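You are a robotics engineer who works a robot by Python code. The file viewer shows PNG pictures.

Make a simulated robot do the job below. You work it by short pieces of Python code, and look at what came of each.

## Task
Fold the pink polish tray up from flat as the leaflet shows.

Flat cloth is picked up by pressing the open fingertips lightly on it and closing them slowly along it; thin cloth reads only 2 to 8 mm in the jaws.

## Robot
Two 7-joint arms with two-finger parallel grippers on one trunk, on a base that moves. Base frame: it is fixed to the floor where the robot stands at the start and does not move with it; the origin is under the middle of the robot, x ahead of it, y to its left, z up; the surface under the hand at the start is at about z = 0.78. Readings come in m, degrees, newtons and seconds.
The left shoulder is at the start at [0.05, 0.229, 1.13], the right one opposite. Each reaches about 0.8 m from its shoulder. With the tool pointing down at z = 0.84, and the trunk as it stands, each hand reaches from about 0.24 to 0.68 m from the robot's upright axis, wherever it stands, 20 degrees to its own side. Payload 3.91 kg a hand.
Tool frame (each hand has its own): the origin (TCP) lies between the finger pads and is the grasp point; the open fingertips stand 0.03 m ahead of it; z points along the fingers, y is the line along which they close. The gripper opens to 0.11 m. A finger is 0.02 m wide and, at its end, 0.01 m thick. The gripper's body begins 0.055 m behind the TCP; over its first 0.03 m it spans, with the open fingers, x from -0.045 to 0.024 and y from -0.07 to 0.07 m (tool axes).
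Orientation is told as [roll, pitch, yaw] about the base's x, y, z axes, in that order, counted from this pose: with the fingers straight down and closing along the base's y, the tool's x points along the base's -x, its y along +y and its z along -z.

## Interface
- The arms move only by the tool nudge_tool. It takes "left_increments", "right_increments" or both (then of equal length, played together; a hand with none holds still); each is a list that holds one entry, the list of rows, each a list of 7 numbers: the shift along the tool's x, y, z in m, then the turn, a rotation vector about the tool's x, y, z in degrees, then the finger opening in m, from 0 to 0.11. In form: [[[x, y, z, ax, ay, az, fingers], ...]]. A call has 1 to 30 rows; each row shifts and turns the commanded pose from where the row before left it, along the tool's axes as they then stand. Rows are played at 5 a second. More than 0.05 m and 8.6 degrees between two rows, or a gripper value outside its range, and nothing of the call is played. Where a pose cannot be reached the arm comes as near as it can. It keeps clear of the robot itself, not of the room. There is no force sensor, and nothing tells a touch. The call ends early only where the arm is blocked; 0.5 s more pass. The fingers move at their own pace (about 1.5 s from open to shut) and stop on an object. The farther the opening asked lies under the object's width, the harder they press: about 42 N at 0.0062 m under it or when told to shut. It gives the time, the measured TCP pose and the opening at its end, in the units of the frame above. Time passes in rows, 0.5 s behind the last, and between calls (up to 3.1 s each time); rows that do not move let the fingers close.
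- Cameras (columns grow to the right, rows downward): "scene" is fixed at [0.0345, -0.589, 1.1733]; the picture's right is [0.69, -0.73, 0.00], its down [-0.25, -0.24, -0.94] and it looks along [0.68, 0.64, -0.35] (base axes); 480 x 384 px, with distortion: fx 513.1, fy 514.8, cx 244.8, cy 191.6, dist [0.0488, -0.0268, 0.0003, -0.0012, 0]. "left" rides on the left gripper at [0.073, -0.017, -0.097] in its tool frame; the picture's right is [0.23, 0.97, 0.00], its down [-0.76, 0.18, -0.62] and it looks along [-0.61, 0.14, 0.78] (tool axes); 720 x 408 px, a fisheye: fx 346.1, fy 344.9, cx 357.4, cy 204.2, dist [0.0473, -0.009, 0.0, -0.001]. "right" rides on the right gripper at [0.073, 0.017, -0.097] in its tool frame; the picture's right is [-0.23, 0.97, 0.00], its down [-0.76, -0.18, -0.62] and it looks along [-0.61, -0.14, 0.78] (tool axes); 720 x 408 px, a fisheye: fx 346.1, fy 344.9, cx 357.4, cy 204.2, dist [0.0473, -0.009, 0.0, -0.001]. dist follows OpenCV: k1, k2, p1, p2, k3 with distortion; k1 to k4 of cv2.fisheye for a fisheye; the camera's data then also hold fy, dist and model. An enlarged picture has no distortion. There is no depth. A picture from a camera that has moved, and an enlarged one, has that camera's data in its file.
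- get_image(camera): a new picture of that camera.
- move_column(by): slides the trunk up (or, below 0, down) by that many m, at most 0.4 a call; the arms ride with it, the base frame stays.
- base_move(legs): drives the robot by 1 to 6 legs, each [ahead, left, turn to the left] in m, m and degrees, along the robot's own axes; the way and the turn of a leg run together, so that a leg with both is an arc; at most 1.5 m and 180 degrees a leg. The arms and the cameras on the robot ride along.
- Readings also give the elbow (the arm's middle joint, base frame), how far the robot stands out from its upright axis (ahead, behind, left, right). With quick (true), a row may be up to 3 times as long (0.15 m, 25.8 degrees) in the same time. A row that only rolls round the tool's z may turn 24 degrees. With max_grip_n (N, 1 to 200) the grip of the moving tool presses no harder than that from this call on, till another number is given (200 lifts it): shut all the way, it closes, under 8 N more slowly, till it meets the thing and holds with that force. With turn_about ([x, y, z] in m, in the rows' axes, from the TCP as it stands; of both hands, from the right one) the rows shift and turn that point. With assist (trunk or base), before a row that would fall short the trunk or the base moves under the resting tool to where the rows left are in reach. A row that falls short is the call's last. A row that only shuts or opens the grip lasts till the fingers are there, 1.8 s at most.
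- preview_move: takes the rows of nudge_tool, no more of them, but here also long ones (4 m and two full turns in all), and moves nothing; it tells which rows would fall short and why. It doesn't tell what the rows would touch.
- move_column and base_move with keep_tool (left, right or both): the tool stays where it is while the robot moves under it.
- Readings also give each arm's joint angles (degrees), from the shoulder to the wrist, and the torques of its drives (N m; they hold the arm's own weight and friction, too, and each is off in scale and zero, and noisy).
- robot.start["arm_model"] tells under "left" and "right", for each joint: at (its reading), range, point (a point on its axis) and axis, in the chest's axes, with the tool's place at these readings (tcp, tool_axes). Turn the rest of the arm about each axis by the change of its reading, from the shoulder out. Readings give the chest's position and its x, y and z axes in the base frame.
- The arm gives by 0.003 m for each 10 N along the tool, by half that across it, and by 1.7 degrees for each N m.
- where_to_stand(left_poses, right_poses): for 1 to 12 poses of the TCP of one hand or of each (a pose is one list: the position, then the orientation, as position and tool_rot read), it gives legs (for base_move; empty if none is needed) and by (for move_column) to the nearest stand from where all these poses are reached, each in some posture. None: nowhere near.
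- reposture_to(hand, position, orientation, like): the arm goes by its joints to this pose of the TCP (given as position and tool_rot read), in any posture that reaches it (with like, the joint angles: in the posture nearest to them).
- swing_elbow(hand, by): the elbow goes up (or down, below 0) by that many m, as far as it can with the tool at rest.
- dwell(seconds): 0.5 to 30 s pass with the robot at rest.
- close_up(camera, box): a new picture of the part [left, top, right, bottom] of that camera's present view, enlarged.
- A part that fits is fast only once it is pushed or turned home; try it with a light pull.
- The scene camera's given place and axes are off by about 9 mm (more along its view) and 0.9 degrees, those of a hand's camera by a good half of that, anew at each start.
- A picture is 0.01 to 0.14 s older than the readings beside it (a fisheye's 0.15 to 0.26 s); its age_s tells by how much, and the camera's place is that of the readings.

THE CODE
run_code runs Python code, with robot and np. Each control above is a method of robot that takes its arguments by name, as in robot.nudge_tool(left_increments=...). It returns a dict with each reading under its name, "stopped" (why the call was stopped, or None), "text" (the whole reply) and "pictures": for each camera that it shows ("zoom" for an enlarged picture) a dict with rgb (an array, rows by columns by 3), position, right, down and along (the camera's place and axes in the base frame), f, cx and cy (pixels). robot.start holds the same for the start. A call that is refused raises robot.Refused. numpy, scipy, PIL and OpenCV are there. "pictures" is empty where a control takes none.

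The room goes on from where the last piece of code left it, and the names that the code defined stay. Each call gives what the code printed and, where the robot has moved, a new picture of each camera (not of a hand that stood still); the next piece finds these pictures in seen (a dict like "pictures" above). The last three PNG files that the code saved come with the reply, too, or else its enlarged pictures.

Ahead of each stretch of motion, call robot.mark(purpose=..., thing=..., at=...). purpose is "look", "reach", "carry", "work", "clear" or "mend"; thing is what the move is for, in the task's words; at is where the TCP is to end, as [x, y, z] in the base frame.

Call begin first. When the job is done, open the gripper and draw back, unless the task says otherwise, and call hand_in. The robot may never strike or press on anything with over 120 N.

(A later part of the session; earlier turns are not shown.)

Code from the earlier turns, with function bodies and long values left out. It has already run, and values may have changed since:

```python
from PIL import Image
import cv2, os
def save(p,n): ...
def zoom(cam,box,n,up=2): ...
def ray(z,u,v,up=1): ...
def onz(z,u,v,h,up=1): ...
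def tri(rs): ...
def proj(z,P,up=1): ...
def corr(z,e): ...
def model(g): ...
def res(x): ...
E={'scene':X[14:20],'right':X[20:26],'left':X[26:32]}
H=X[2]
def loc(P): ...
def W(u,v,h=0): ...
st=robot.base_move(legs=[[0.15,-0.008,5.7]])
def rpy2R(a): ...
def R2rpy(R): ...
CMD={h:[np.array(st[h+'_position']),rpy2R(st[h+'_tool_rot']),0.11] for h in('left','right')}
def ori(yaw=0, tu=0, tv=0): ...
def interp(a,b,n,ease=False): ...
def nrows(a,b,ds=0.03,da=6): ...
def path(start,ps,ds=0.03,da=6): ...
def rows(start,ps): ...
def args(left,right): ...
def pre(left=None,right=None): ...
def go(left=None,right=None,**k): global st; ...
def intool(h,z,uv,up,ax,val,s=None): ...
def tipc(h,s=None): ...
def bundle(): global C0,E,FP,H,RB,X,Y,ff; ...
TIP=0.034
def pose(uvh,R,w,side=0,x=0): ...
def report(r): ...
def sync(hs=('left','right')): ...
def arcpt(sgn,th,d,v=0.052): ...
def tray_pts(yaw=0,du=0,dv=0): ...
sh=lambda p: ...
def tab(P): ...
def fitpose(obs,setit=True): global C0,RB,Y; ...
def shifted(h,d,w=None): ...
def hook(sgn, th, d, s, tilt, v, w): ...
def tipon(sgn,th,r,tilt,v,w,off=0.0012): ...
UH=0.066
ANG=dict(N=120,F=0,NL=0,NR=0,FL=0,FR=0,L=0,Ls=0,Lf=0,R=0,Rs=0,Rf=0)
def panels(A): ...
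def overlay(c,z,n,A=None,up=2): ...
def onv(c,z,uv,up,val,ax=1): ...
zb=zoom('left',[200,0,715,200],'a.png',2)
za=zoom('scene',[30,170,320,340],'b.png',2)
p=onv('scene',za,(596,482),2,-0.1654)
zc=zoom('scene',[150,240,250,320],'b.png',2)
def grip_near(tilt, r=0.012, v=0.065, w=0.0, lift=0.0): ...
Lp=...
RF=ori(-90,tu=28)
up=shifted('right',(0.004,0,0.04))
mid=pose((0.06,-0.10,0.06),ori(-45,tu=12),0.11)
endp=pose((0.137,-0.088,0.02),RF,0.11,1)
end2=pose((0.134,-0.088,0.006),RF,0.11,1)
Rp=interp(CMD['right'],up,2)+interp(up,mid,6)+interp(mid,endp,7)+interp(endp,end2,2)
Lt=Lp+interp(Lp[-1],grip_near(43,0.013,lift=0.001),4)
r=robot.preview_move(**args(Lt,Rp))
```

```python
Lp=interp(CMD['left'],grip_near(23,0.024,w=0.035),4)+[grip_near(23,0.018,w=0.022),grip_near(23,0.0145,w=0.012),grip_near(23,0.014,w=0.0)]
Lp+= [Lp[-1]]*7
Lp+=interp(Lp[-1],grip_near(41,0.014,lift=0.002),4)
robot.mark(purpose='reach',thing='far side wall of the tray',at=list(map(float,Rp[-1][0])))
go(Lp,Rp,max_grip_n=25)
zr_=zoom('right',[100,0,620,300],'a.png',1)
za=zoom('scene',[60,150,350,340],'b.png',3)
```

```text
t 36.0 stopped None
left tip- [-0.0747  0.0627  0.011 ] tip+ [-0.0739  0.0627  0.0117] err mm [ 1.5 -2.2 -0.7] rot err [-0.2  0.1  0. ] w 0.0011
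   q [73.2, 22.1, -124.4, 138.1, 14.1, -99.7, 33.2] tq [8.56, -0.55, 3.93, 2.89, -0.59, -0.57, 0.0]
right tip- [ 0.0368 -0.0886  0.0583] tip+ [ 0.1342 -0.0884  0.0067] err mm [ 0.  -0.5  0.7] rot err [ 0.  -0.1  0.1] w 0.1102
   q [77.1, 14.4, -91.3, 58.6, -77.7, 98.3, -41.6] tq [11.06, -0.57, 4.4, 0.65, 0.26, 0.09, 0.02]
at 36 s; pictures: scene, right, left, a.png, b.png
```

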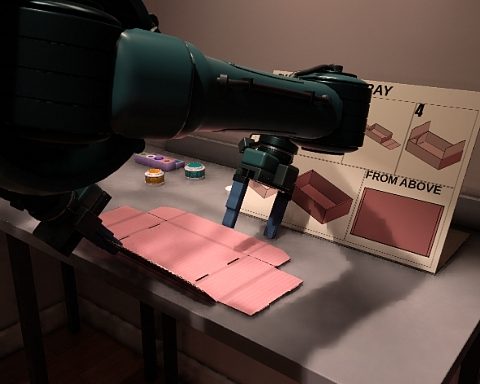

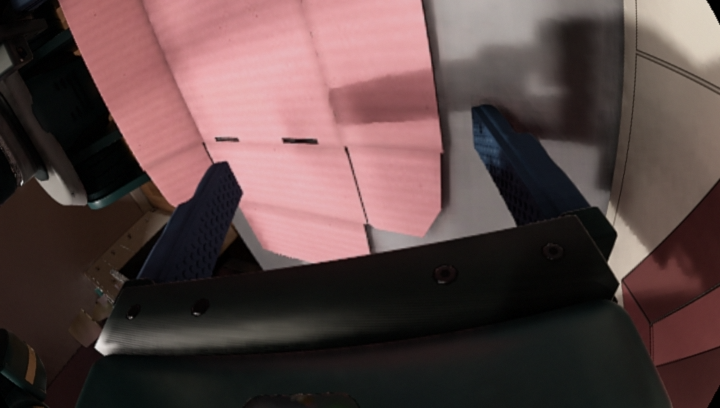

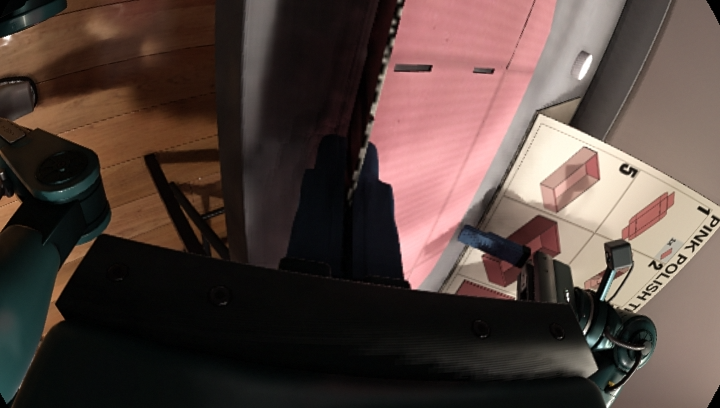

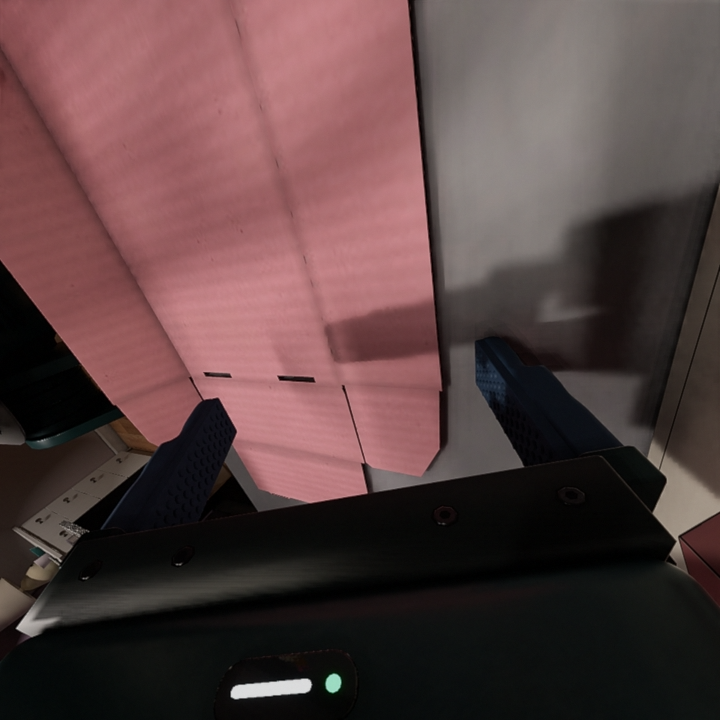

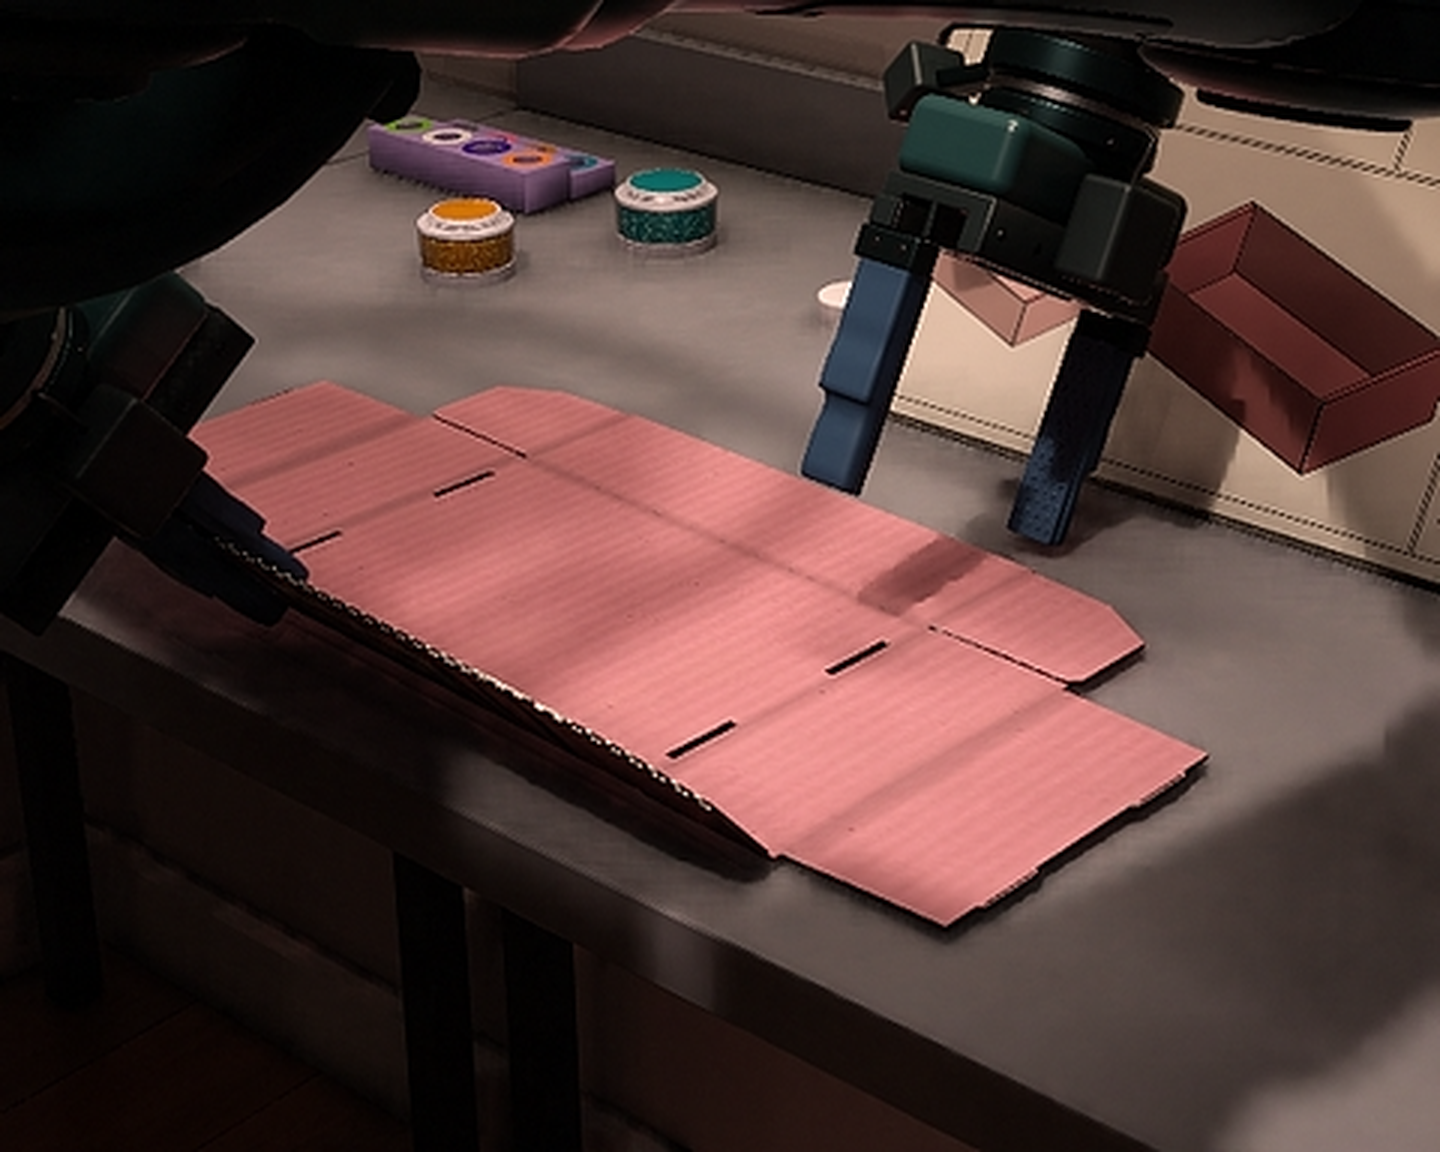

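```python
def tri2(*obs):
    p,e=tri([ray(corr(z,E[c]),*uv,up) for c,z,uv,up in obs]); return loc(p),np.round(np.array(e)*1000,1)
print('FwR',tri2(('scene',za,(1033,571),3),('right',zr_,(441,390),1)))
print('eFR1',tri2(('scene',za,(1144,645),3),('right',zr_,(423,476),1)))
print('FR',tri2(('scene',za,(929,627),3),('right',zr_,(343,386),1)))
Lp=interp(CMD['left'],grip_near(43,0.014,lift=0.016),3)
robot.mark(purpose='work',thing='tray blank, lifted to free the far side wall',at=list(map(float,Lp[-1][0])))
go(Lp)
zr_=zoom('right',[100,0,620,300],'a.png',2)
za=zoom('scene',[60,150,350,340],'b.png',3)
```

```text
FwR (array([ 0.1181, -0.1042,  0.0034]), array([1.4, 1.4]))
eFR1 (array([ 0.1019, -0.166 ,  0.0032]), array([0.6, 0.6]))
FR (array([ 0.0627, -0.105 ,  0.0033]), array([1.1, 1.1]))
t 37.0 stopped None
left tip- [-0.0766  0.0632  0.024 ] tip+ [-0.0757  0.0632  0.0248] err mm [ 0.1 -1.6 -1.1] rot err [-0.3  0.4 -0.1] w 0.0011
   q [73.5, 21.6, -124.0, 140.0, 13.4, -102.7, 33.5] tq [9.08, -0.25, 4.07, 3.17, -0.5, -0.49, -0.01]
right tip- [ 0.0368 -0.0887  0.0583] tip+ [ 0.1342 -0.0885  0.0067] err mm [ 0.  -0.6  0.7] rot err [ 0.  -0.1  0.1] w 0.1102
   q [77.1, 14.4, -91.3, 58.6, -77.7, 98.3, -41.6] tq [10.67, -0.14, 4.44, 0.43, 0.18, 0.1, -0.06]
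at 37 s; pictures: scene, left, a.png, b.png
```

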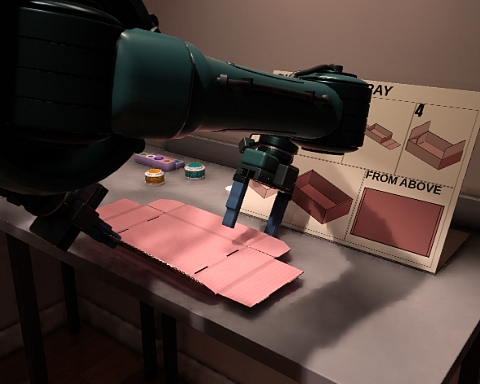

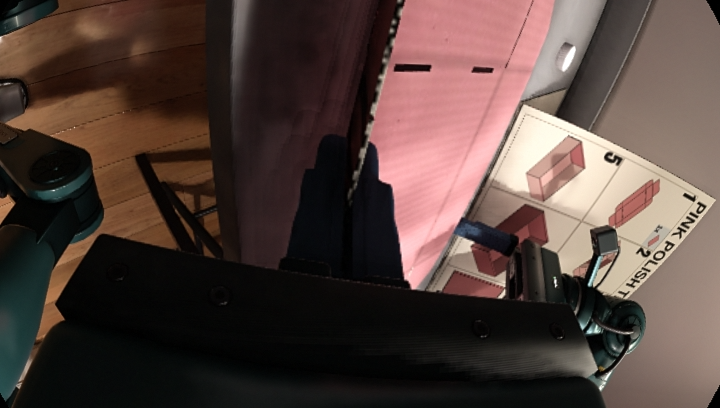

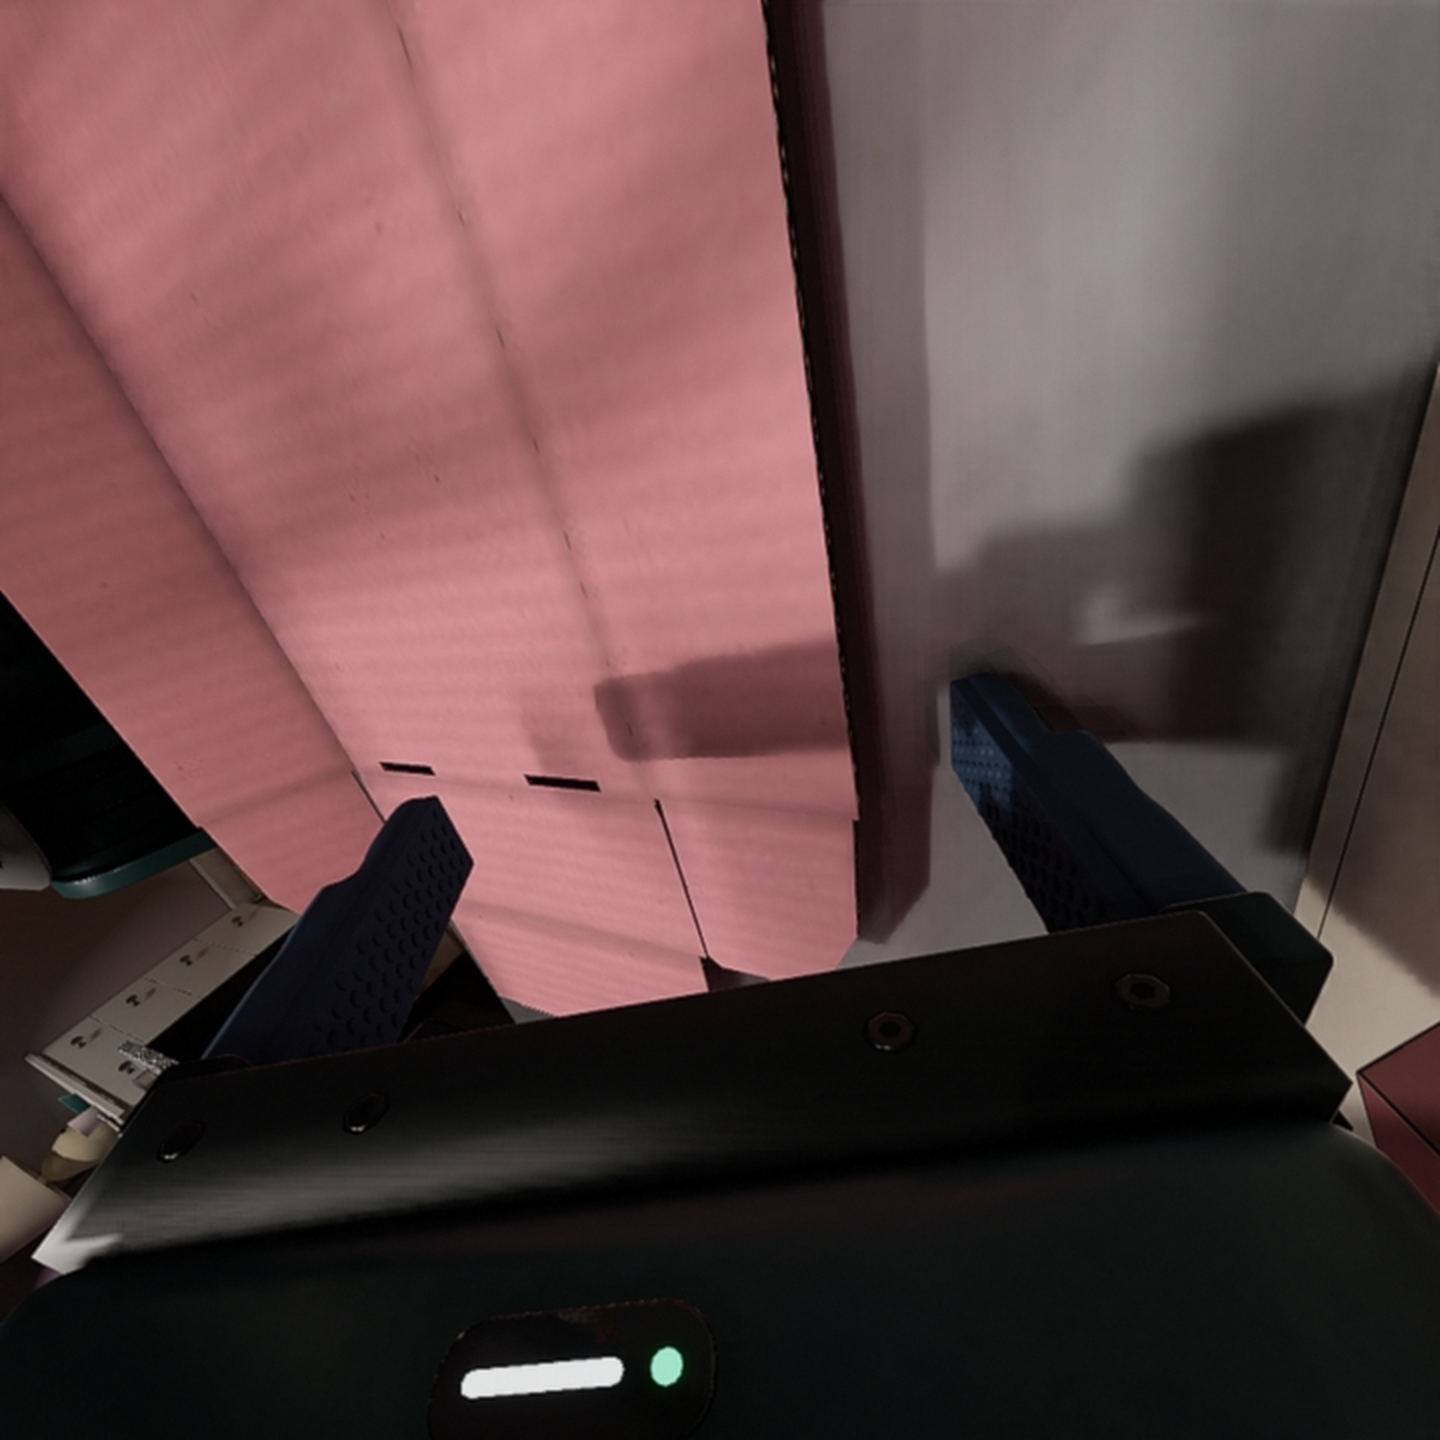

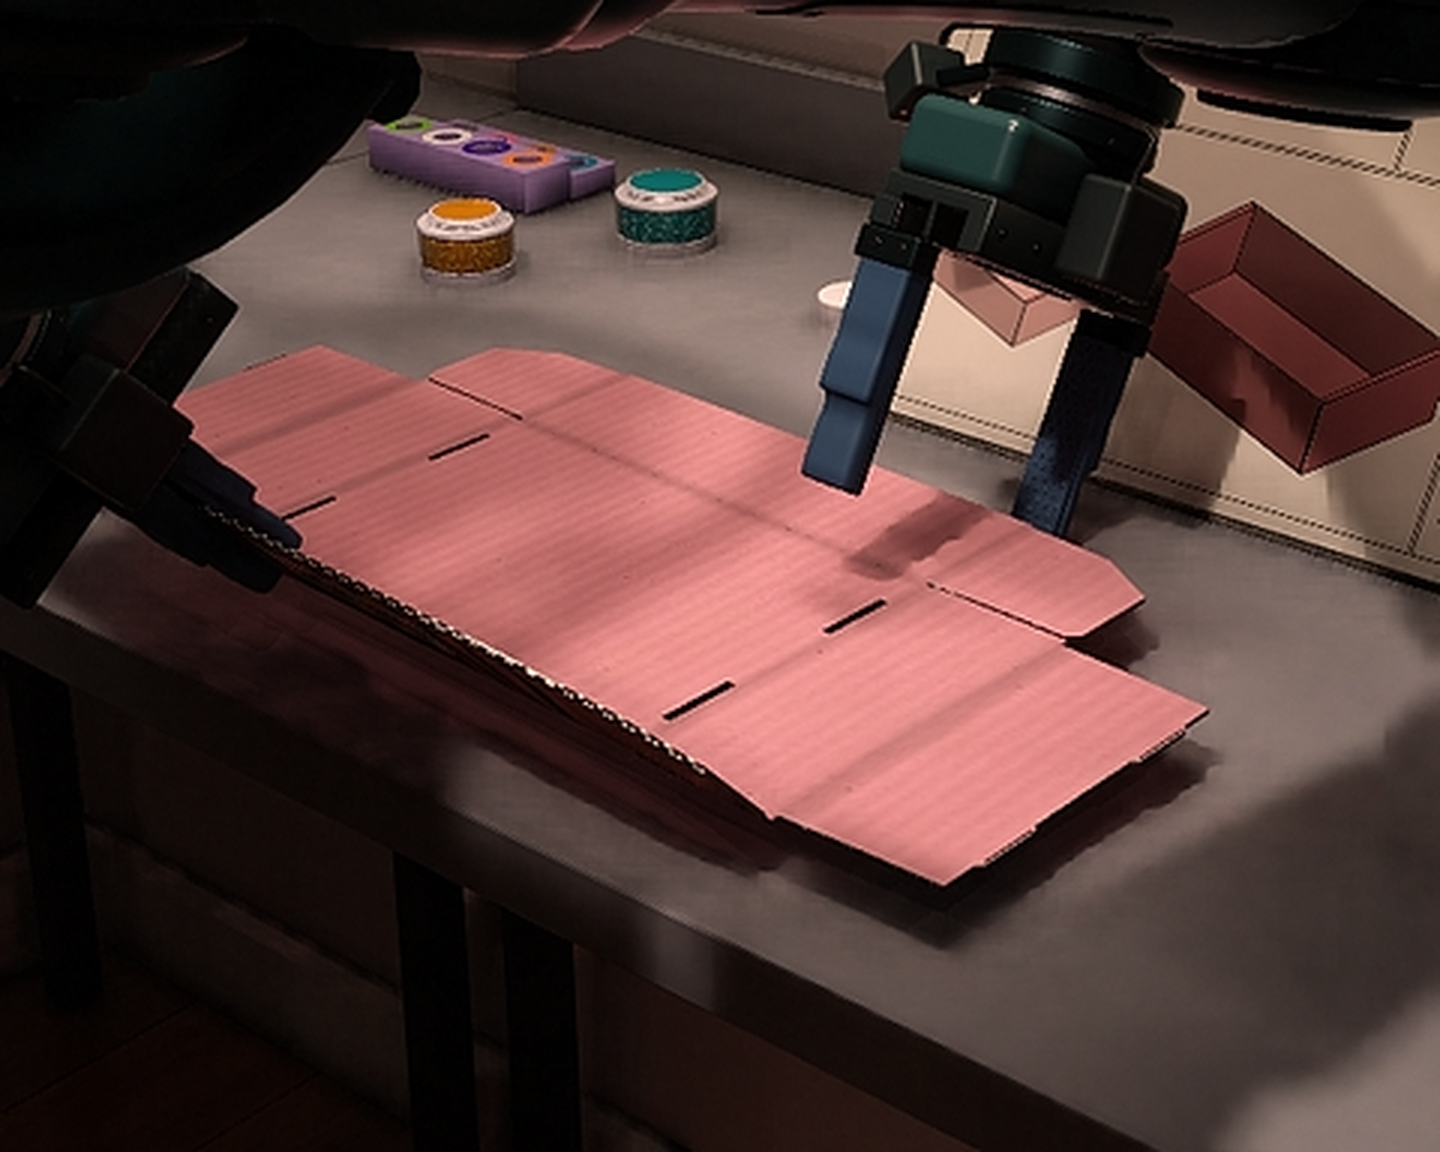

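```python
e1,_=tri2(('scene',za,(1030,524),3),('right',zr_,(858,819),2)); print('FwR',e1,_)
print('eFR1',tri2(('scene',za,(1145,598),3),('right',zr_,(834,972),2)))
print('FR',tri2(('scene',za,(927,583),3),('right',zr_,(656,800),2)))
for uv in[(858,819),(849,700),(815,400),(765,10)]: print(loc(onz(corr(zr_,E['right']),*uv,H+e1[2],2)))
print(loc(onz(corr(za,E['scene']),620,373,H+e1[2],3)), loc(onz(corr(za,E['scene']),1030,524,H+e1[2],3)))
```

```text
FwR [ 0.1178 -0.1029  0.0213] [1.1 1.1]
eFR1 (array([ 0.1046, -0.1617,  0.0173]), array([2.4, 2.4]))
FR (array([ 0.0626, -0.1037,  0.0193]), array([1.2, 1.2]))
[ 0.1172 -0.102   0.0213]
[ 0.1181 -0.0735  0.0213]
[ 0.1179 -0.0242  0.0213]
[0.1171 0.0149 0.0213]
[0.1152 0.1048 0.0213] [ 0.119  -0.1033  0.0213]
at 37 s; pictures: none, as the robot has not moved
```

```python
def tips(h,T=None,s=None):
    s=s or st; T=T or TIP; R=rpy2R(s[h+'_tool_rot']); w=s[h+'_width']/2+0.0005
    return np.array([np.array(s[h+'_position'])+R@np.array([x,y,T]) for y in(-w,w) for x in(0.0097,-0.0097)])
z=zoom('scene',[90,225,150,273],'a.png',2)
im=np.array(Image.open('a.png'))
for T,col in((0.034,(0,255,0)),(0.030,(255,255,0))):
    print(T,proj(corr(za,E['scene']),tips('right',T),3).round().tolist())
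    for uv in proj(corr(z,E['scene']),tips('left',T),2): cv2.circle(im,tuple(map(int,uv)),3,col,-1)
save((255*(im/255)**0.5).astype(np.uint8),'a.png')
```

```text
0.034 [[815.0, 479.0], [858.0, 496.0], [1004.0, 528.0], [1046.0, 544.0]]
0.03 [[819.0, 467.0], [862.0, 484.0], [1008.0, 517.0], [1050.0, 533.0]]
at 37 s; pictures: a.png
```

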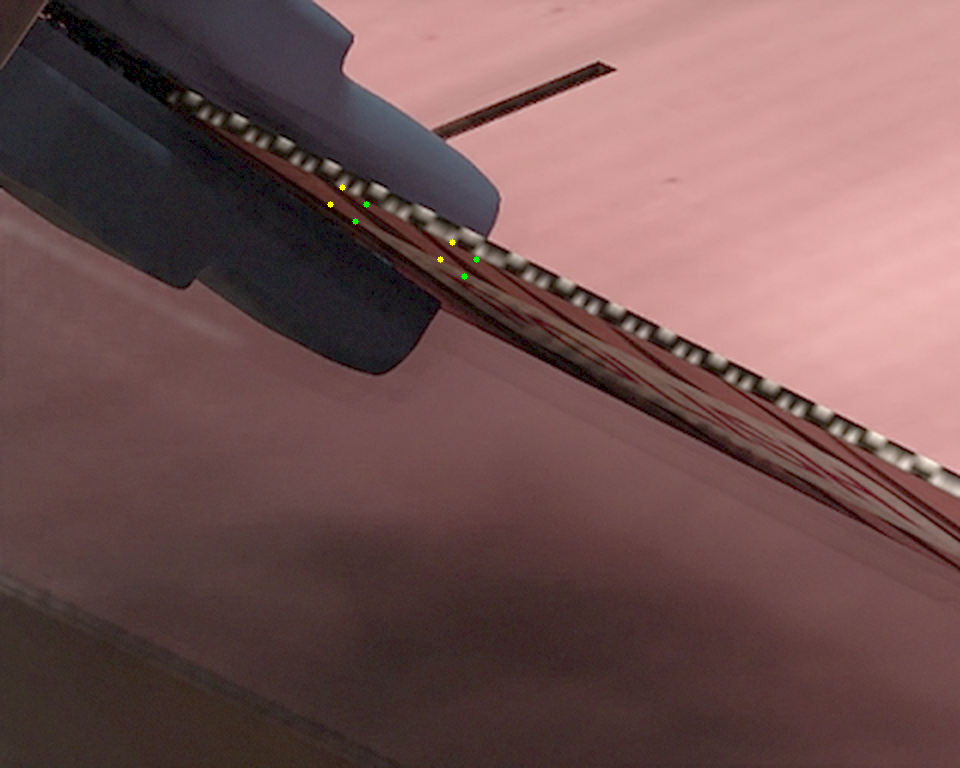

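```python
C0=W(-0.0042,0.0); sync(['left'])
c=CMD['left']; cre=c[1].T@(W(-UH,0.063,0.016)-c[0])
def by_crease(tilt,h,w=0.0):
    R=ori(-90,tu=-tilt); return [W(-UH,0.063,h)-R@cre,R,w]
Rp=interp(CMD['right'],pose((0.1142,-0.088,0.005),RF,0.11,1),4,True)
Lp=[c]*4+interp(by_crease(42,0.016),by_crease(28,0.001),3)
p0=loc(Lp[-1][0]+Lp[-1][1]@[0,-0.0006,TIP]); print(p0)
p1=np.array([-0.0855,0.063,0.0045])
for i in range(1,7):
    t=i/6; Lp.append(pose(p0+(p1-p0)*t**1.3,ori(-90,tu=-28+31*t),0.075*t,-1))
Lp+=[pose(p1+[0,0,-d],ori(-90,tu=3),0.075,-1) for d in(0.003,0.008,0.013)]
Rp+=[Rp[-1]]*6+[pose((u,-0.088,0.005),RF,0.11,1) for u in(0.1135,0.1125,0.1115,0.1105,0.110)]
robot.mark(purpose='work',thing='far side wall of the tray',at=list(map(float,Rp[-1][0])))
go(Lp,Rp)
zr_=zoom('right',[100,0,620,300],'a.png',2)
za=zoom('scene',[60,150,350,340],'b.png',3)
```

```text
[-0.0702  0.0632  0.0104]
t 40.5 stopped None
left tip- [-0.0833  0.0653  0.0019] tip+ [-0.0094  0.0651  0.0002] err mm [ 0.7  2.1 11.6] rot err [ 0.1 -1.7 -0.2] w 0.074
   q [81.3, 29.2, -106.1, 115.8, 75.3, -75.5, -4.4] tq [3.89, -0.92, -0.32, -3.31, -0.99, 1.48, -0.06]
right tip- [ 0.0113 -0.0883  0.0571] tip+ [ 0.1091 -0.0893  0.0064] err mm [-1.6 -0.7  1.1] rot err [-0.4 -0.6 -0.4] w 0.1102
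   q [76.6, 18.5, -91.3, 68.9, -77.8, 96.4, -35.2] tq [9.88, -2.06, 5.05, 3.87, 1.2, 0.19, -0.18]
at 41 s; pictures: scene, right, left, a.png, b.png
```

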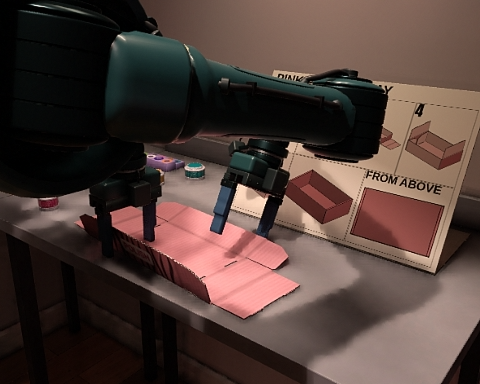

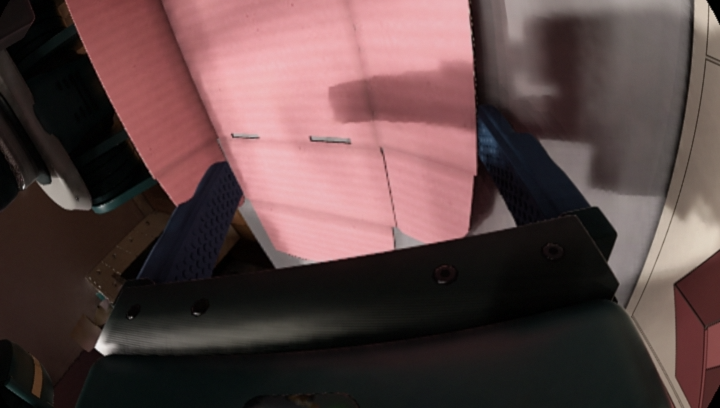

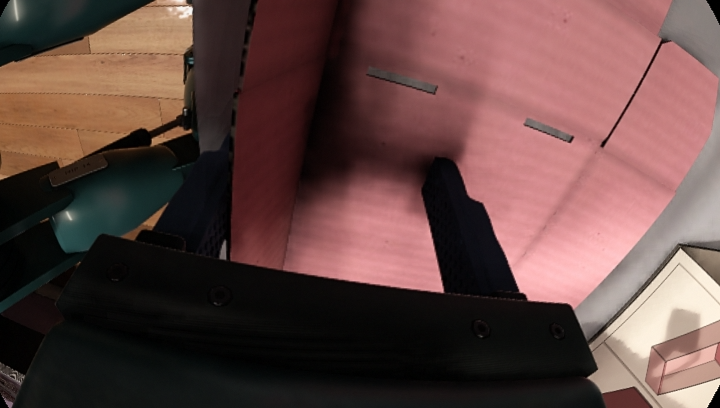

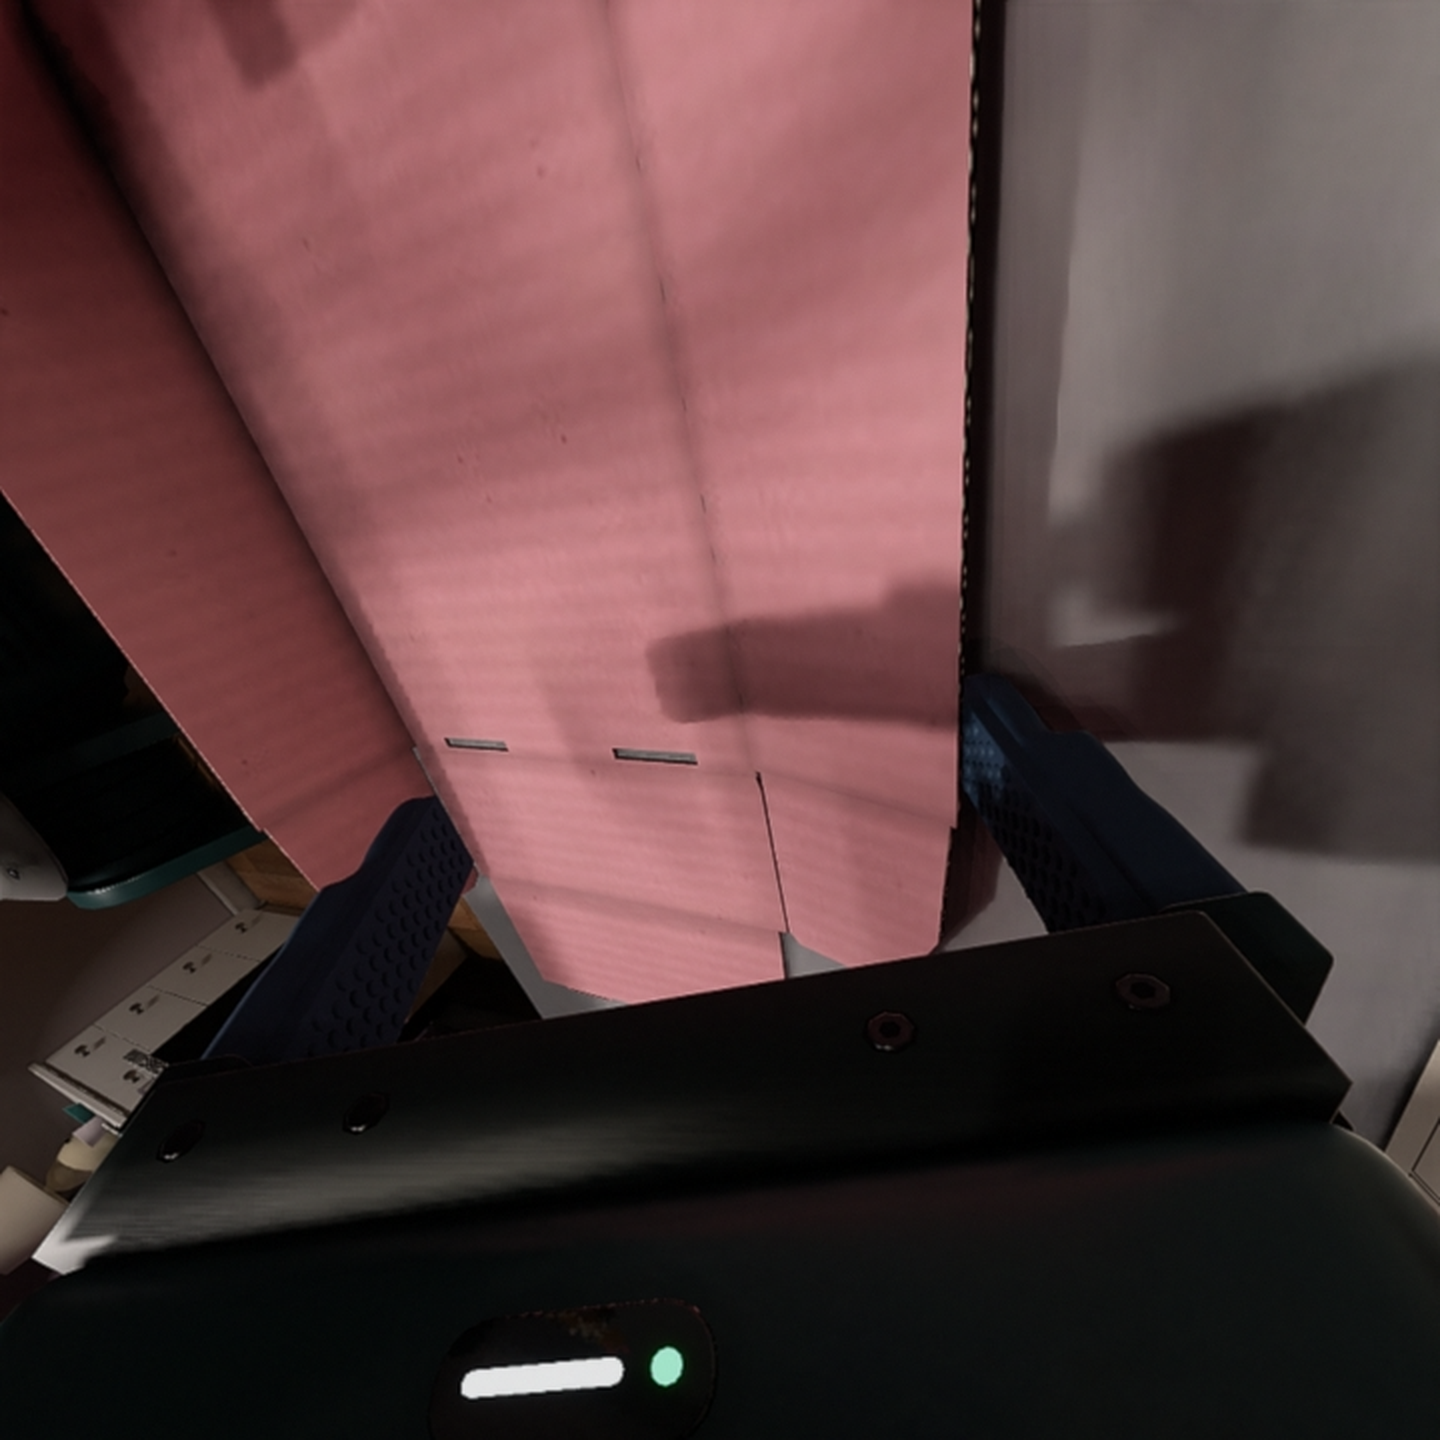

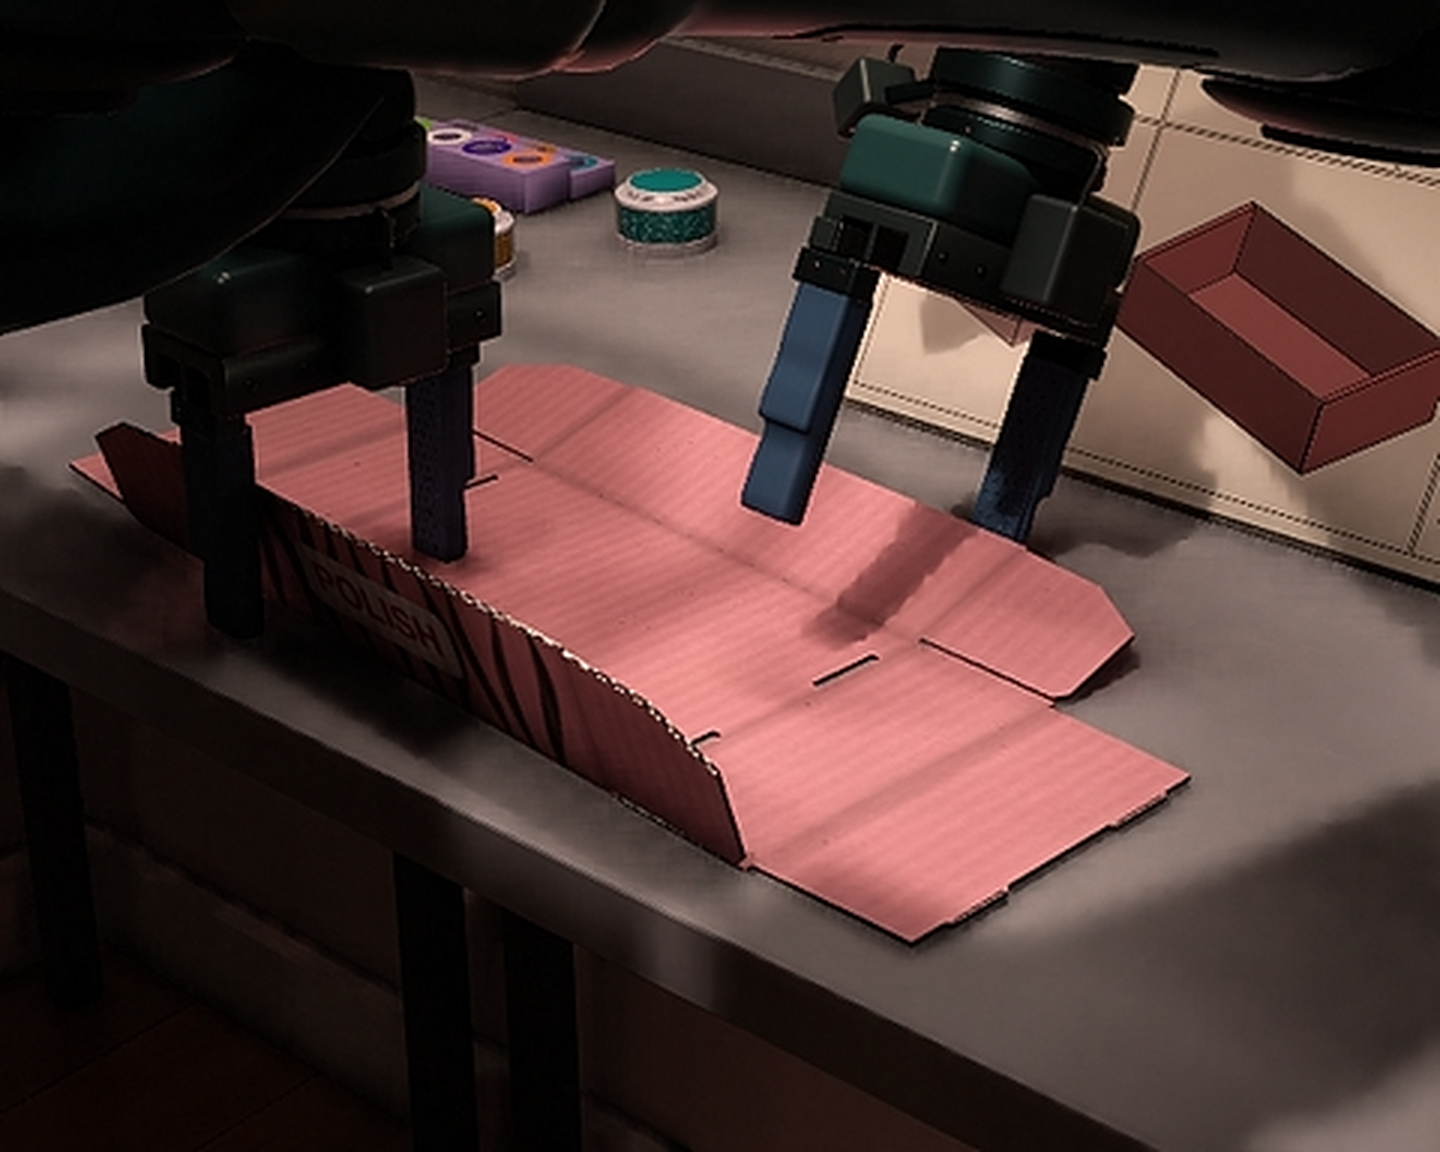

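```python
fitpose([('scene',za,dict(FR=(919,640),FL=(532,460),RtN=(912,940),RtF=(1191,775),LtN=(68,464)),3),('right',zr_,dict(FR=(759,772),NR=(413,748),RtN=(541,980)),2),('left',seen['left'],dict(FL=(603,146)),1)])
print(tri2(('scene',za,(1026,546),3),('right',zr_,(955,827),2)))
report(st)
```

```text
pose [0.529 0.047] 0.129979130748757 table uv [-0.0414  0.0034] res [-0. -1. -3. -0. -2.  5. -3.  3.  1.  3.  7.  1.  4. -1.  8. -2. -1. -1.]
(array([ 0.1194, -0.1042,  0.0163]), array([1.1, 1.1]))
t 40.5 stopped None
left tip- [-0.0848  0.0613  0.0019] tip+ [-0.0108  0.0634  0.0002] err mm [ 0.6  2.1 11.6] rot err [ 0.2 -1.7 -0.2] w 0.074
   q [81.3, 29.2, -106.1, 115.8, 75.3, -75.5, -4.4] tq [3.89, -0.92, -0.32, -3.31, -0.99, 1.48, -0.06]
right tip- [ 0.0147 -0.0892  0.0571] tip+ [ 0.1125 -0.087   0.0064] err mm [-1.6 -0.7  1.1] rot err [-0.4 -0.6 -0.4] w 0.1102
   q [76.6, 18.5, -91.3, 68.9, -77.8, 96.4, -35.2] tq [9.88, -2.06, 5.05, 3.87, 1.2, 0.19, -0.18]
at 41 s; pictures: none, as the robot has not moved
```

```python
VR=-0.087
Rp=[hook(1,th,d,s,28,VR,0.11) for th,d,s in[(22,.0032,.009),(32,.003,.0105),(43,.0027,.012),(54,.002,.0135),(64,.001,.015)]]
Rp+=[tipon(1,th,r,tl,VR,w) for th,r,tl,w in[(77,.041,25,.1),(90,.042,21,.088),(103,.042,17,.076),(116,.043,13,.066),(128,.043,10,.06),(140,.043,8,.06),(149,.043,8,.06)]]
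robot.mark(purpose='work',thing='far side wall of the tray',at=list(map(float,Rp[-1][0])))
go(None,Rp)
za=zoom('scene',[60,150,350,340],'b.png',2)
```

```text
t 43.4 stopped None
left tip- [-0.0846  0.0607  0.0016] tip+ [-0.0102  0.0632  0.0003] err mm [ 0.8  1.7 11.5] rot err [ 0.2 -2.   0. ] w 0.0745
   q [81.4, 29.2, -106.2, 116.1, 75.0, -75.5, -4.0] tq [4.31, -0.13, 0.06, -2.94, -0.7, 1.17, -0.14]
right tip- [-0.0301 -0.0868  0.0336] tip+ [ 0.0303 -0.0869  0.0266] err mm [-0.7 -0.   2.8] rot err [ 0.2 -1.4 -0.1] w 0.0608
   q [79.0, 30.0, -96.1, 107.1, -95.8, 82.4, -6.8] tq [5.46, -0.5, 3.09, 4.75, 1.19, -0.11, 0.01]
at 44 s; pictures: scene, right, b.png
```

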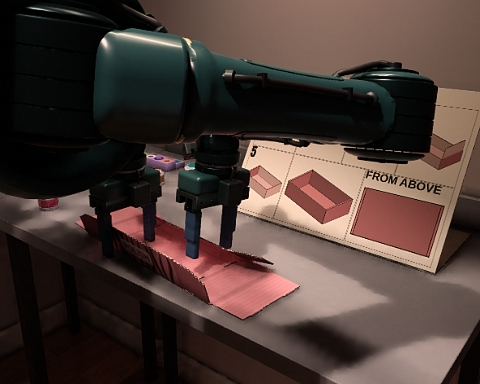

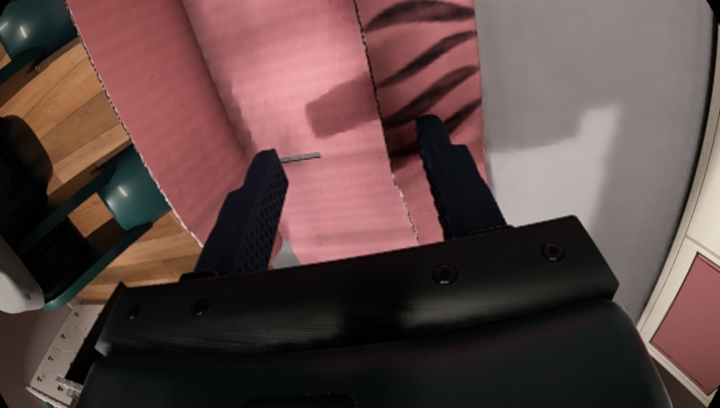

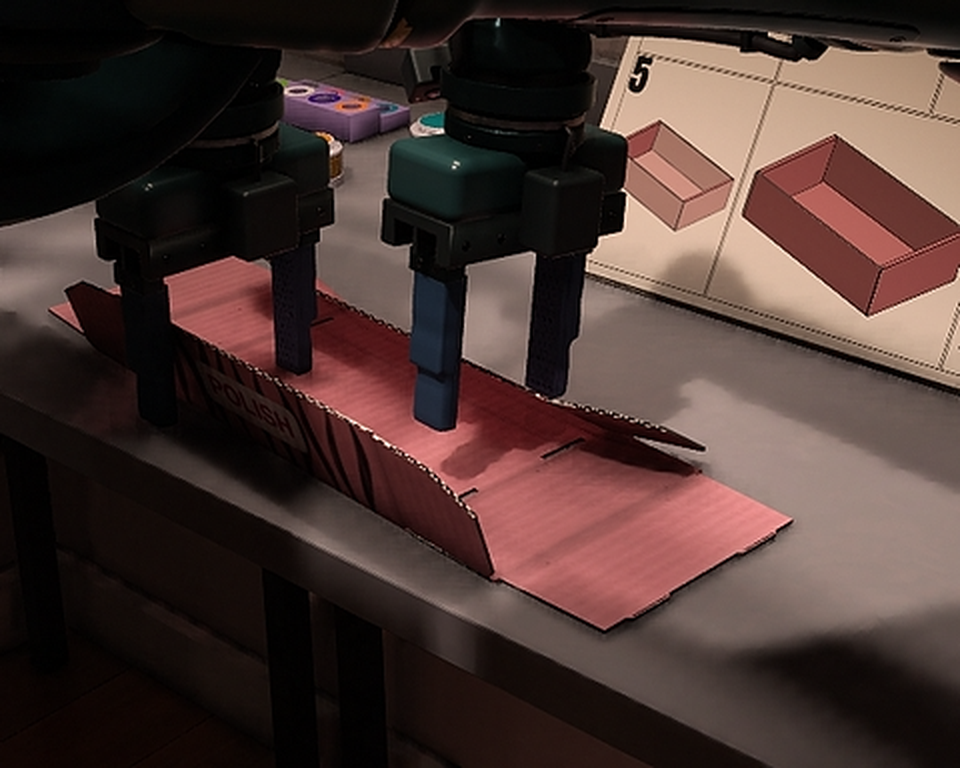

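```python
zc=zoom('scene',[205,240,295,312],'b.png',2); ANG.update(N=72,F=145); overlay('scene',zc,'b.png')
zd=zoom('left',[380,0,700,260],'a.png',1)
ze=zoom('right',[330,60,520,250],'c.png',1)
```

```text
at 44 s; pictures: b.png, a.png, c.png
```

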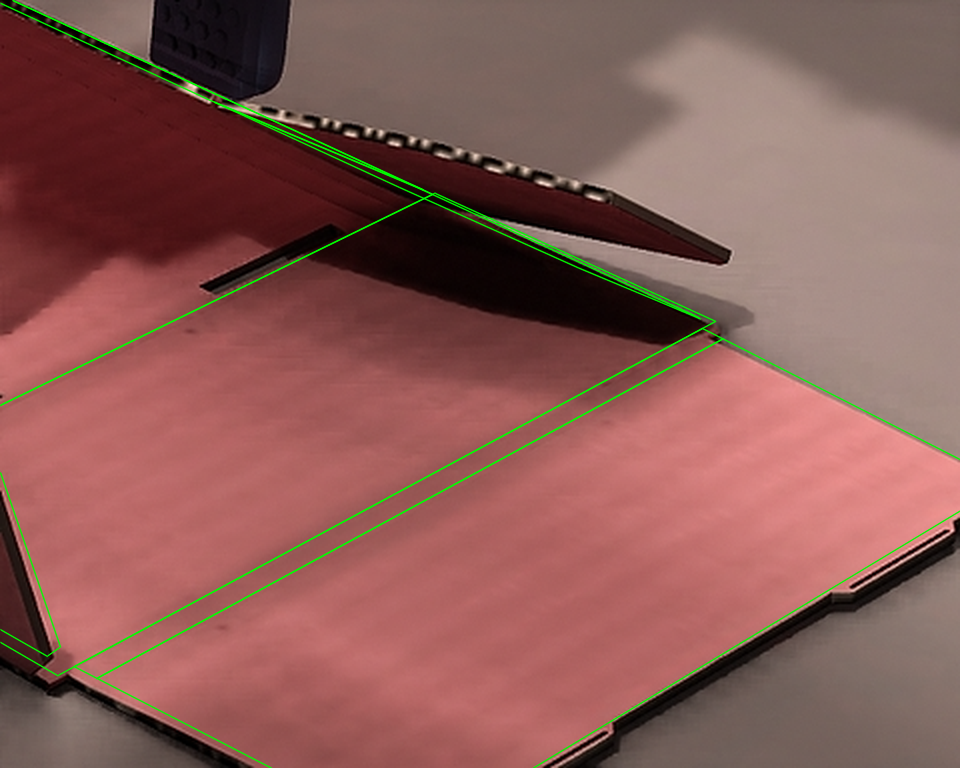

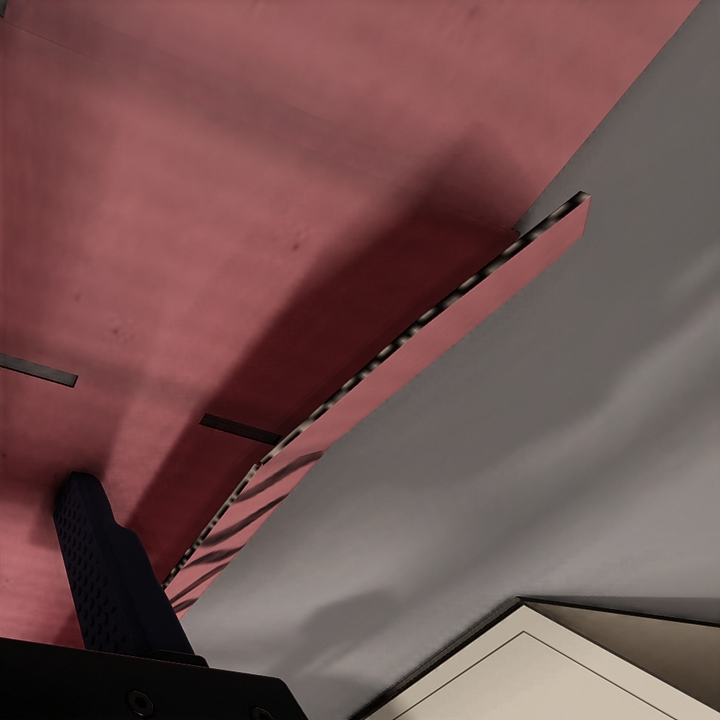

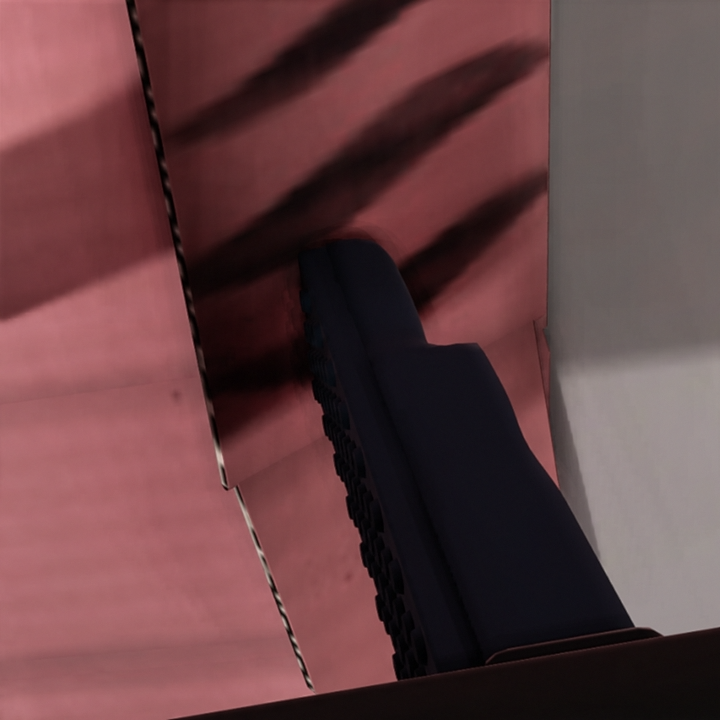

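```python
Rp=[tipon(1,th,r,tl,v,0.06) for th,r,tl,v in[(137,.043,8,VR),(120,.043,8,VR),(102,.043,9,VR),(85,.043,11,VR),(70,.043,14,VR-.002),(54,.043,16,VR-.012)]]
robot.mark(purpose='clear',thing='far side wall of the tray',at=list(map(float,Rp[-1][0])))
go(None,Rp)
za=zoom('scene',[60,150,350,340],'b.png',2); ANG.update(F=70); overlay('scene',za,'b.png',up=3)
zd=zoom('left',[200,0,715,200],'a.png',1); overlay('left',zd,'a.png')
```

```text
t 46.3 stopped None
left tip- [-0.0845  0.0607  0.0014] tip+ [-0.01    0.0631  0.0003] err mm [ 0.9  1.7 11.4] rot err [ 0.1 -2.1  0. ] w 0.0745
   q [81.4, 29.3, -106.1, 116.0, 75.0, -75.4, -4.0] tq [4.73, 0.08, -0.17, -2.27, -0.55, 0.78, -0.12]
right tip- [ 0.0314 -0.0984  0.051 ] tip+ [ 0.0896 -0.0984  0.0346] err mm [-3.1  0.5  0.5] rot err [ 0.1 -0.3 -0. ] w 0.0604
   q [79.6, 26.3, -92.5, 86.0, -84.4, 88.8, -25.1] tq [10.17, -0.02, 4.94, 0.39, 0.05, -0.07, -0.11]
at 46 s; pictures: scene, right, b.png, a.png
```

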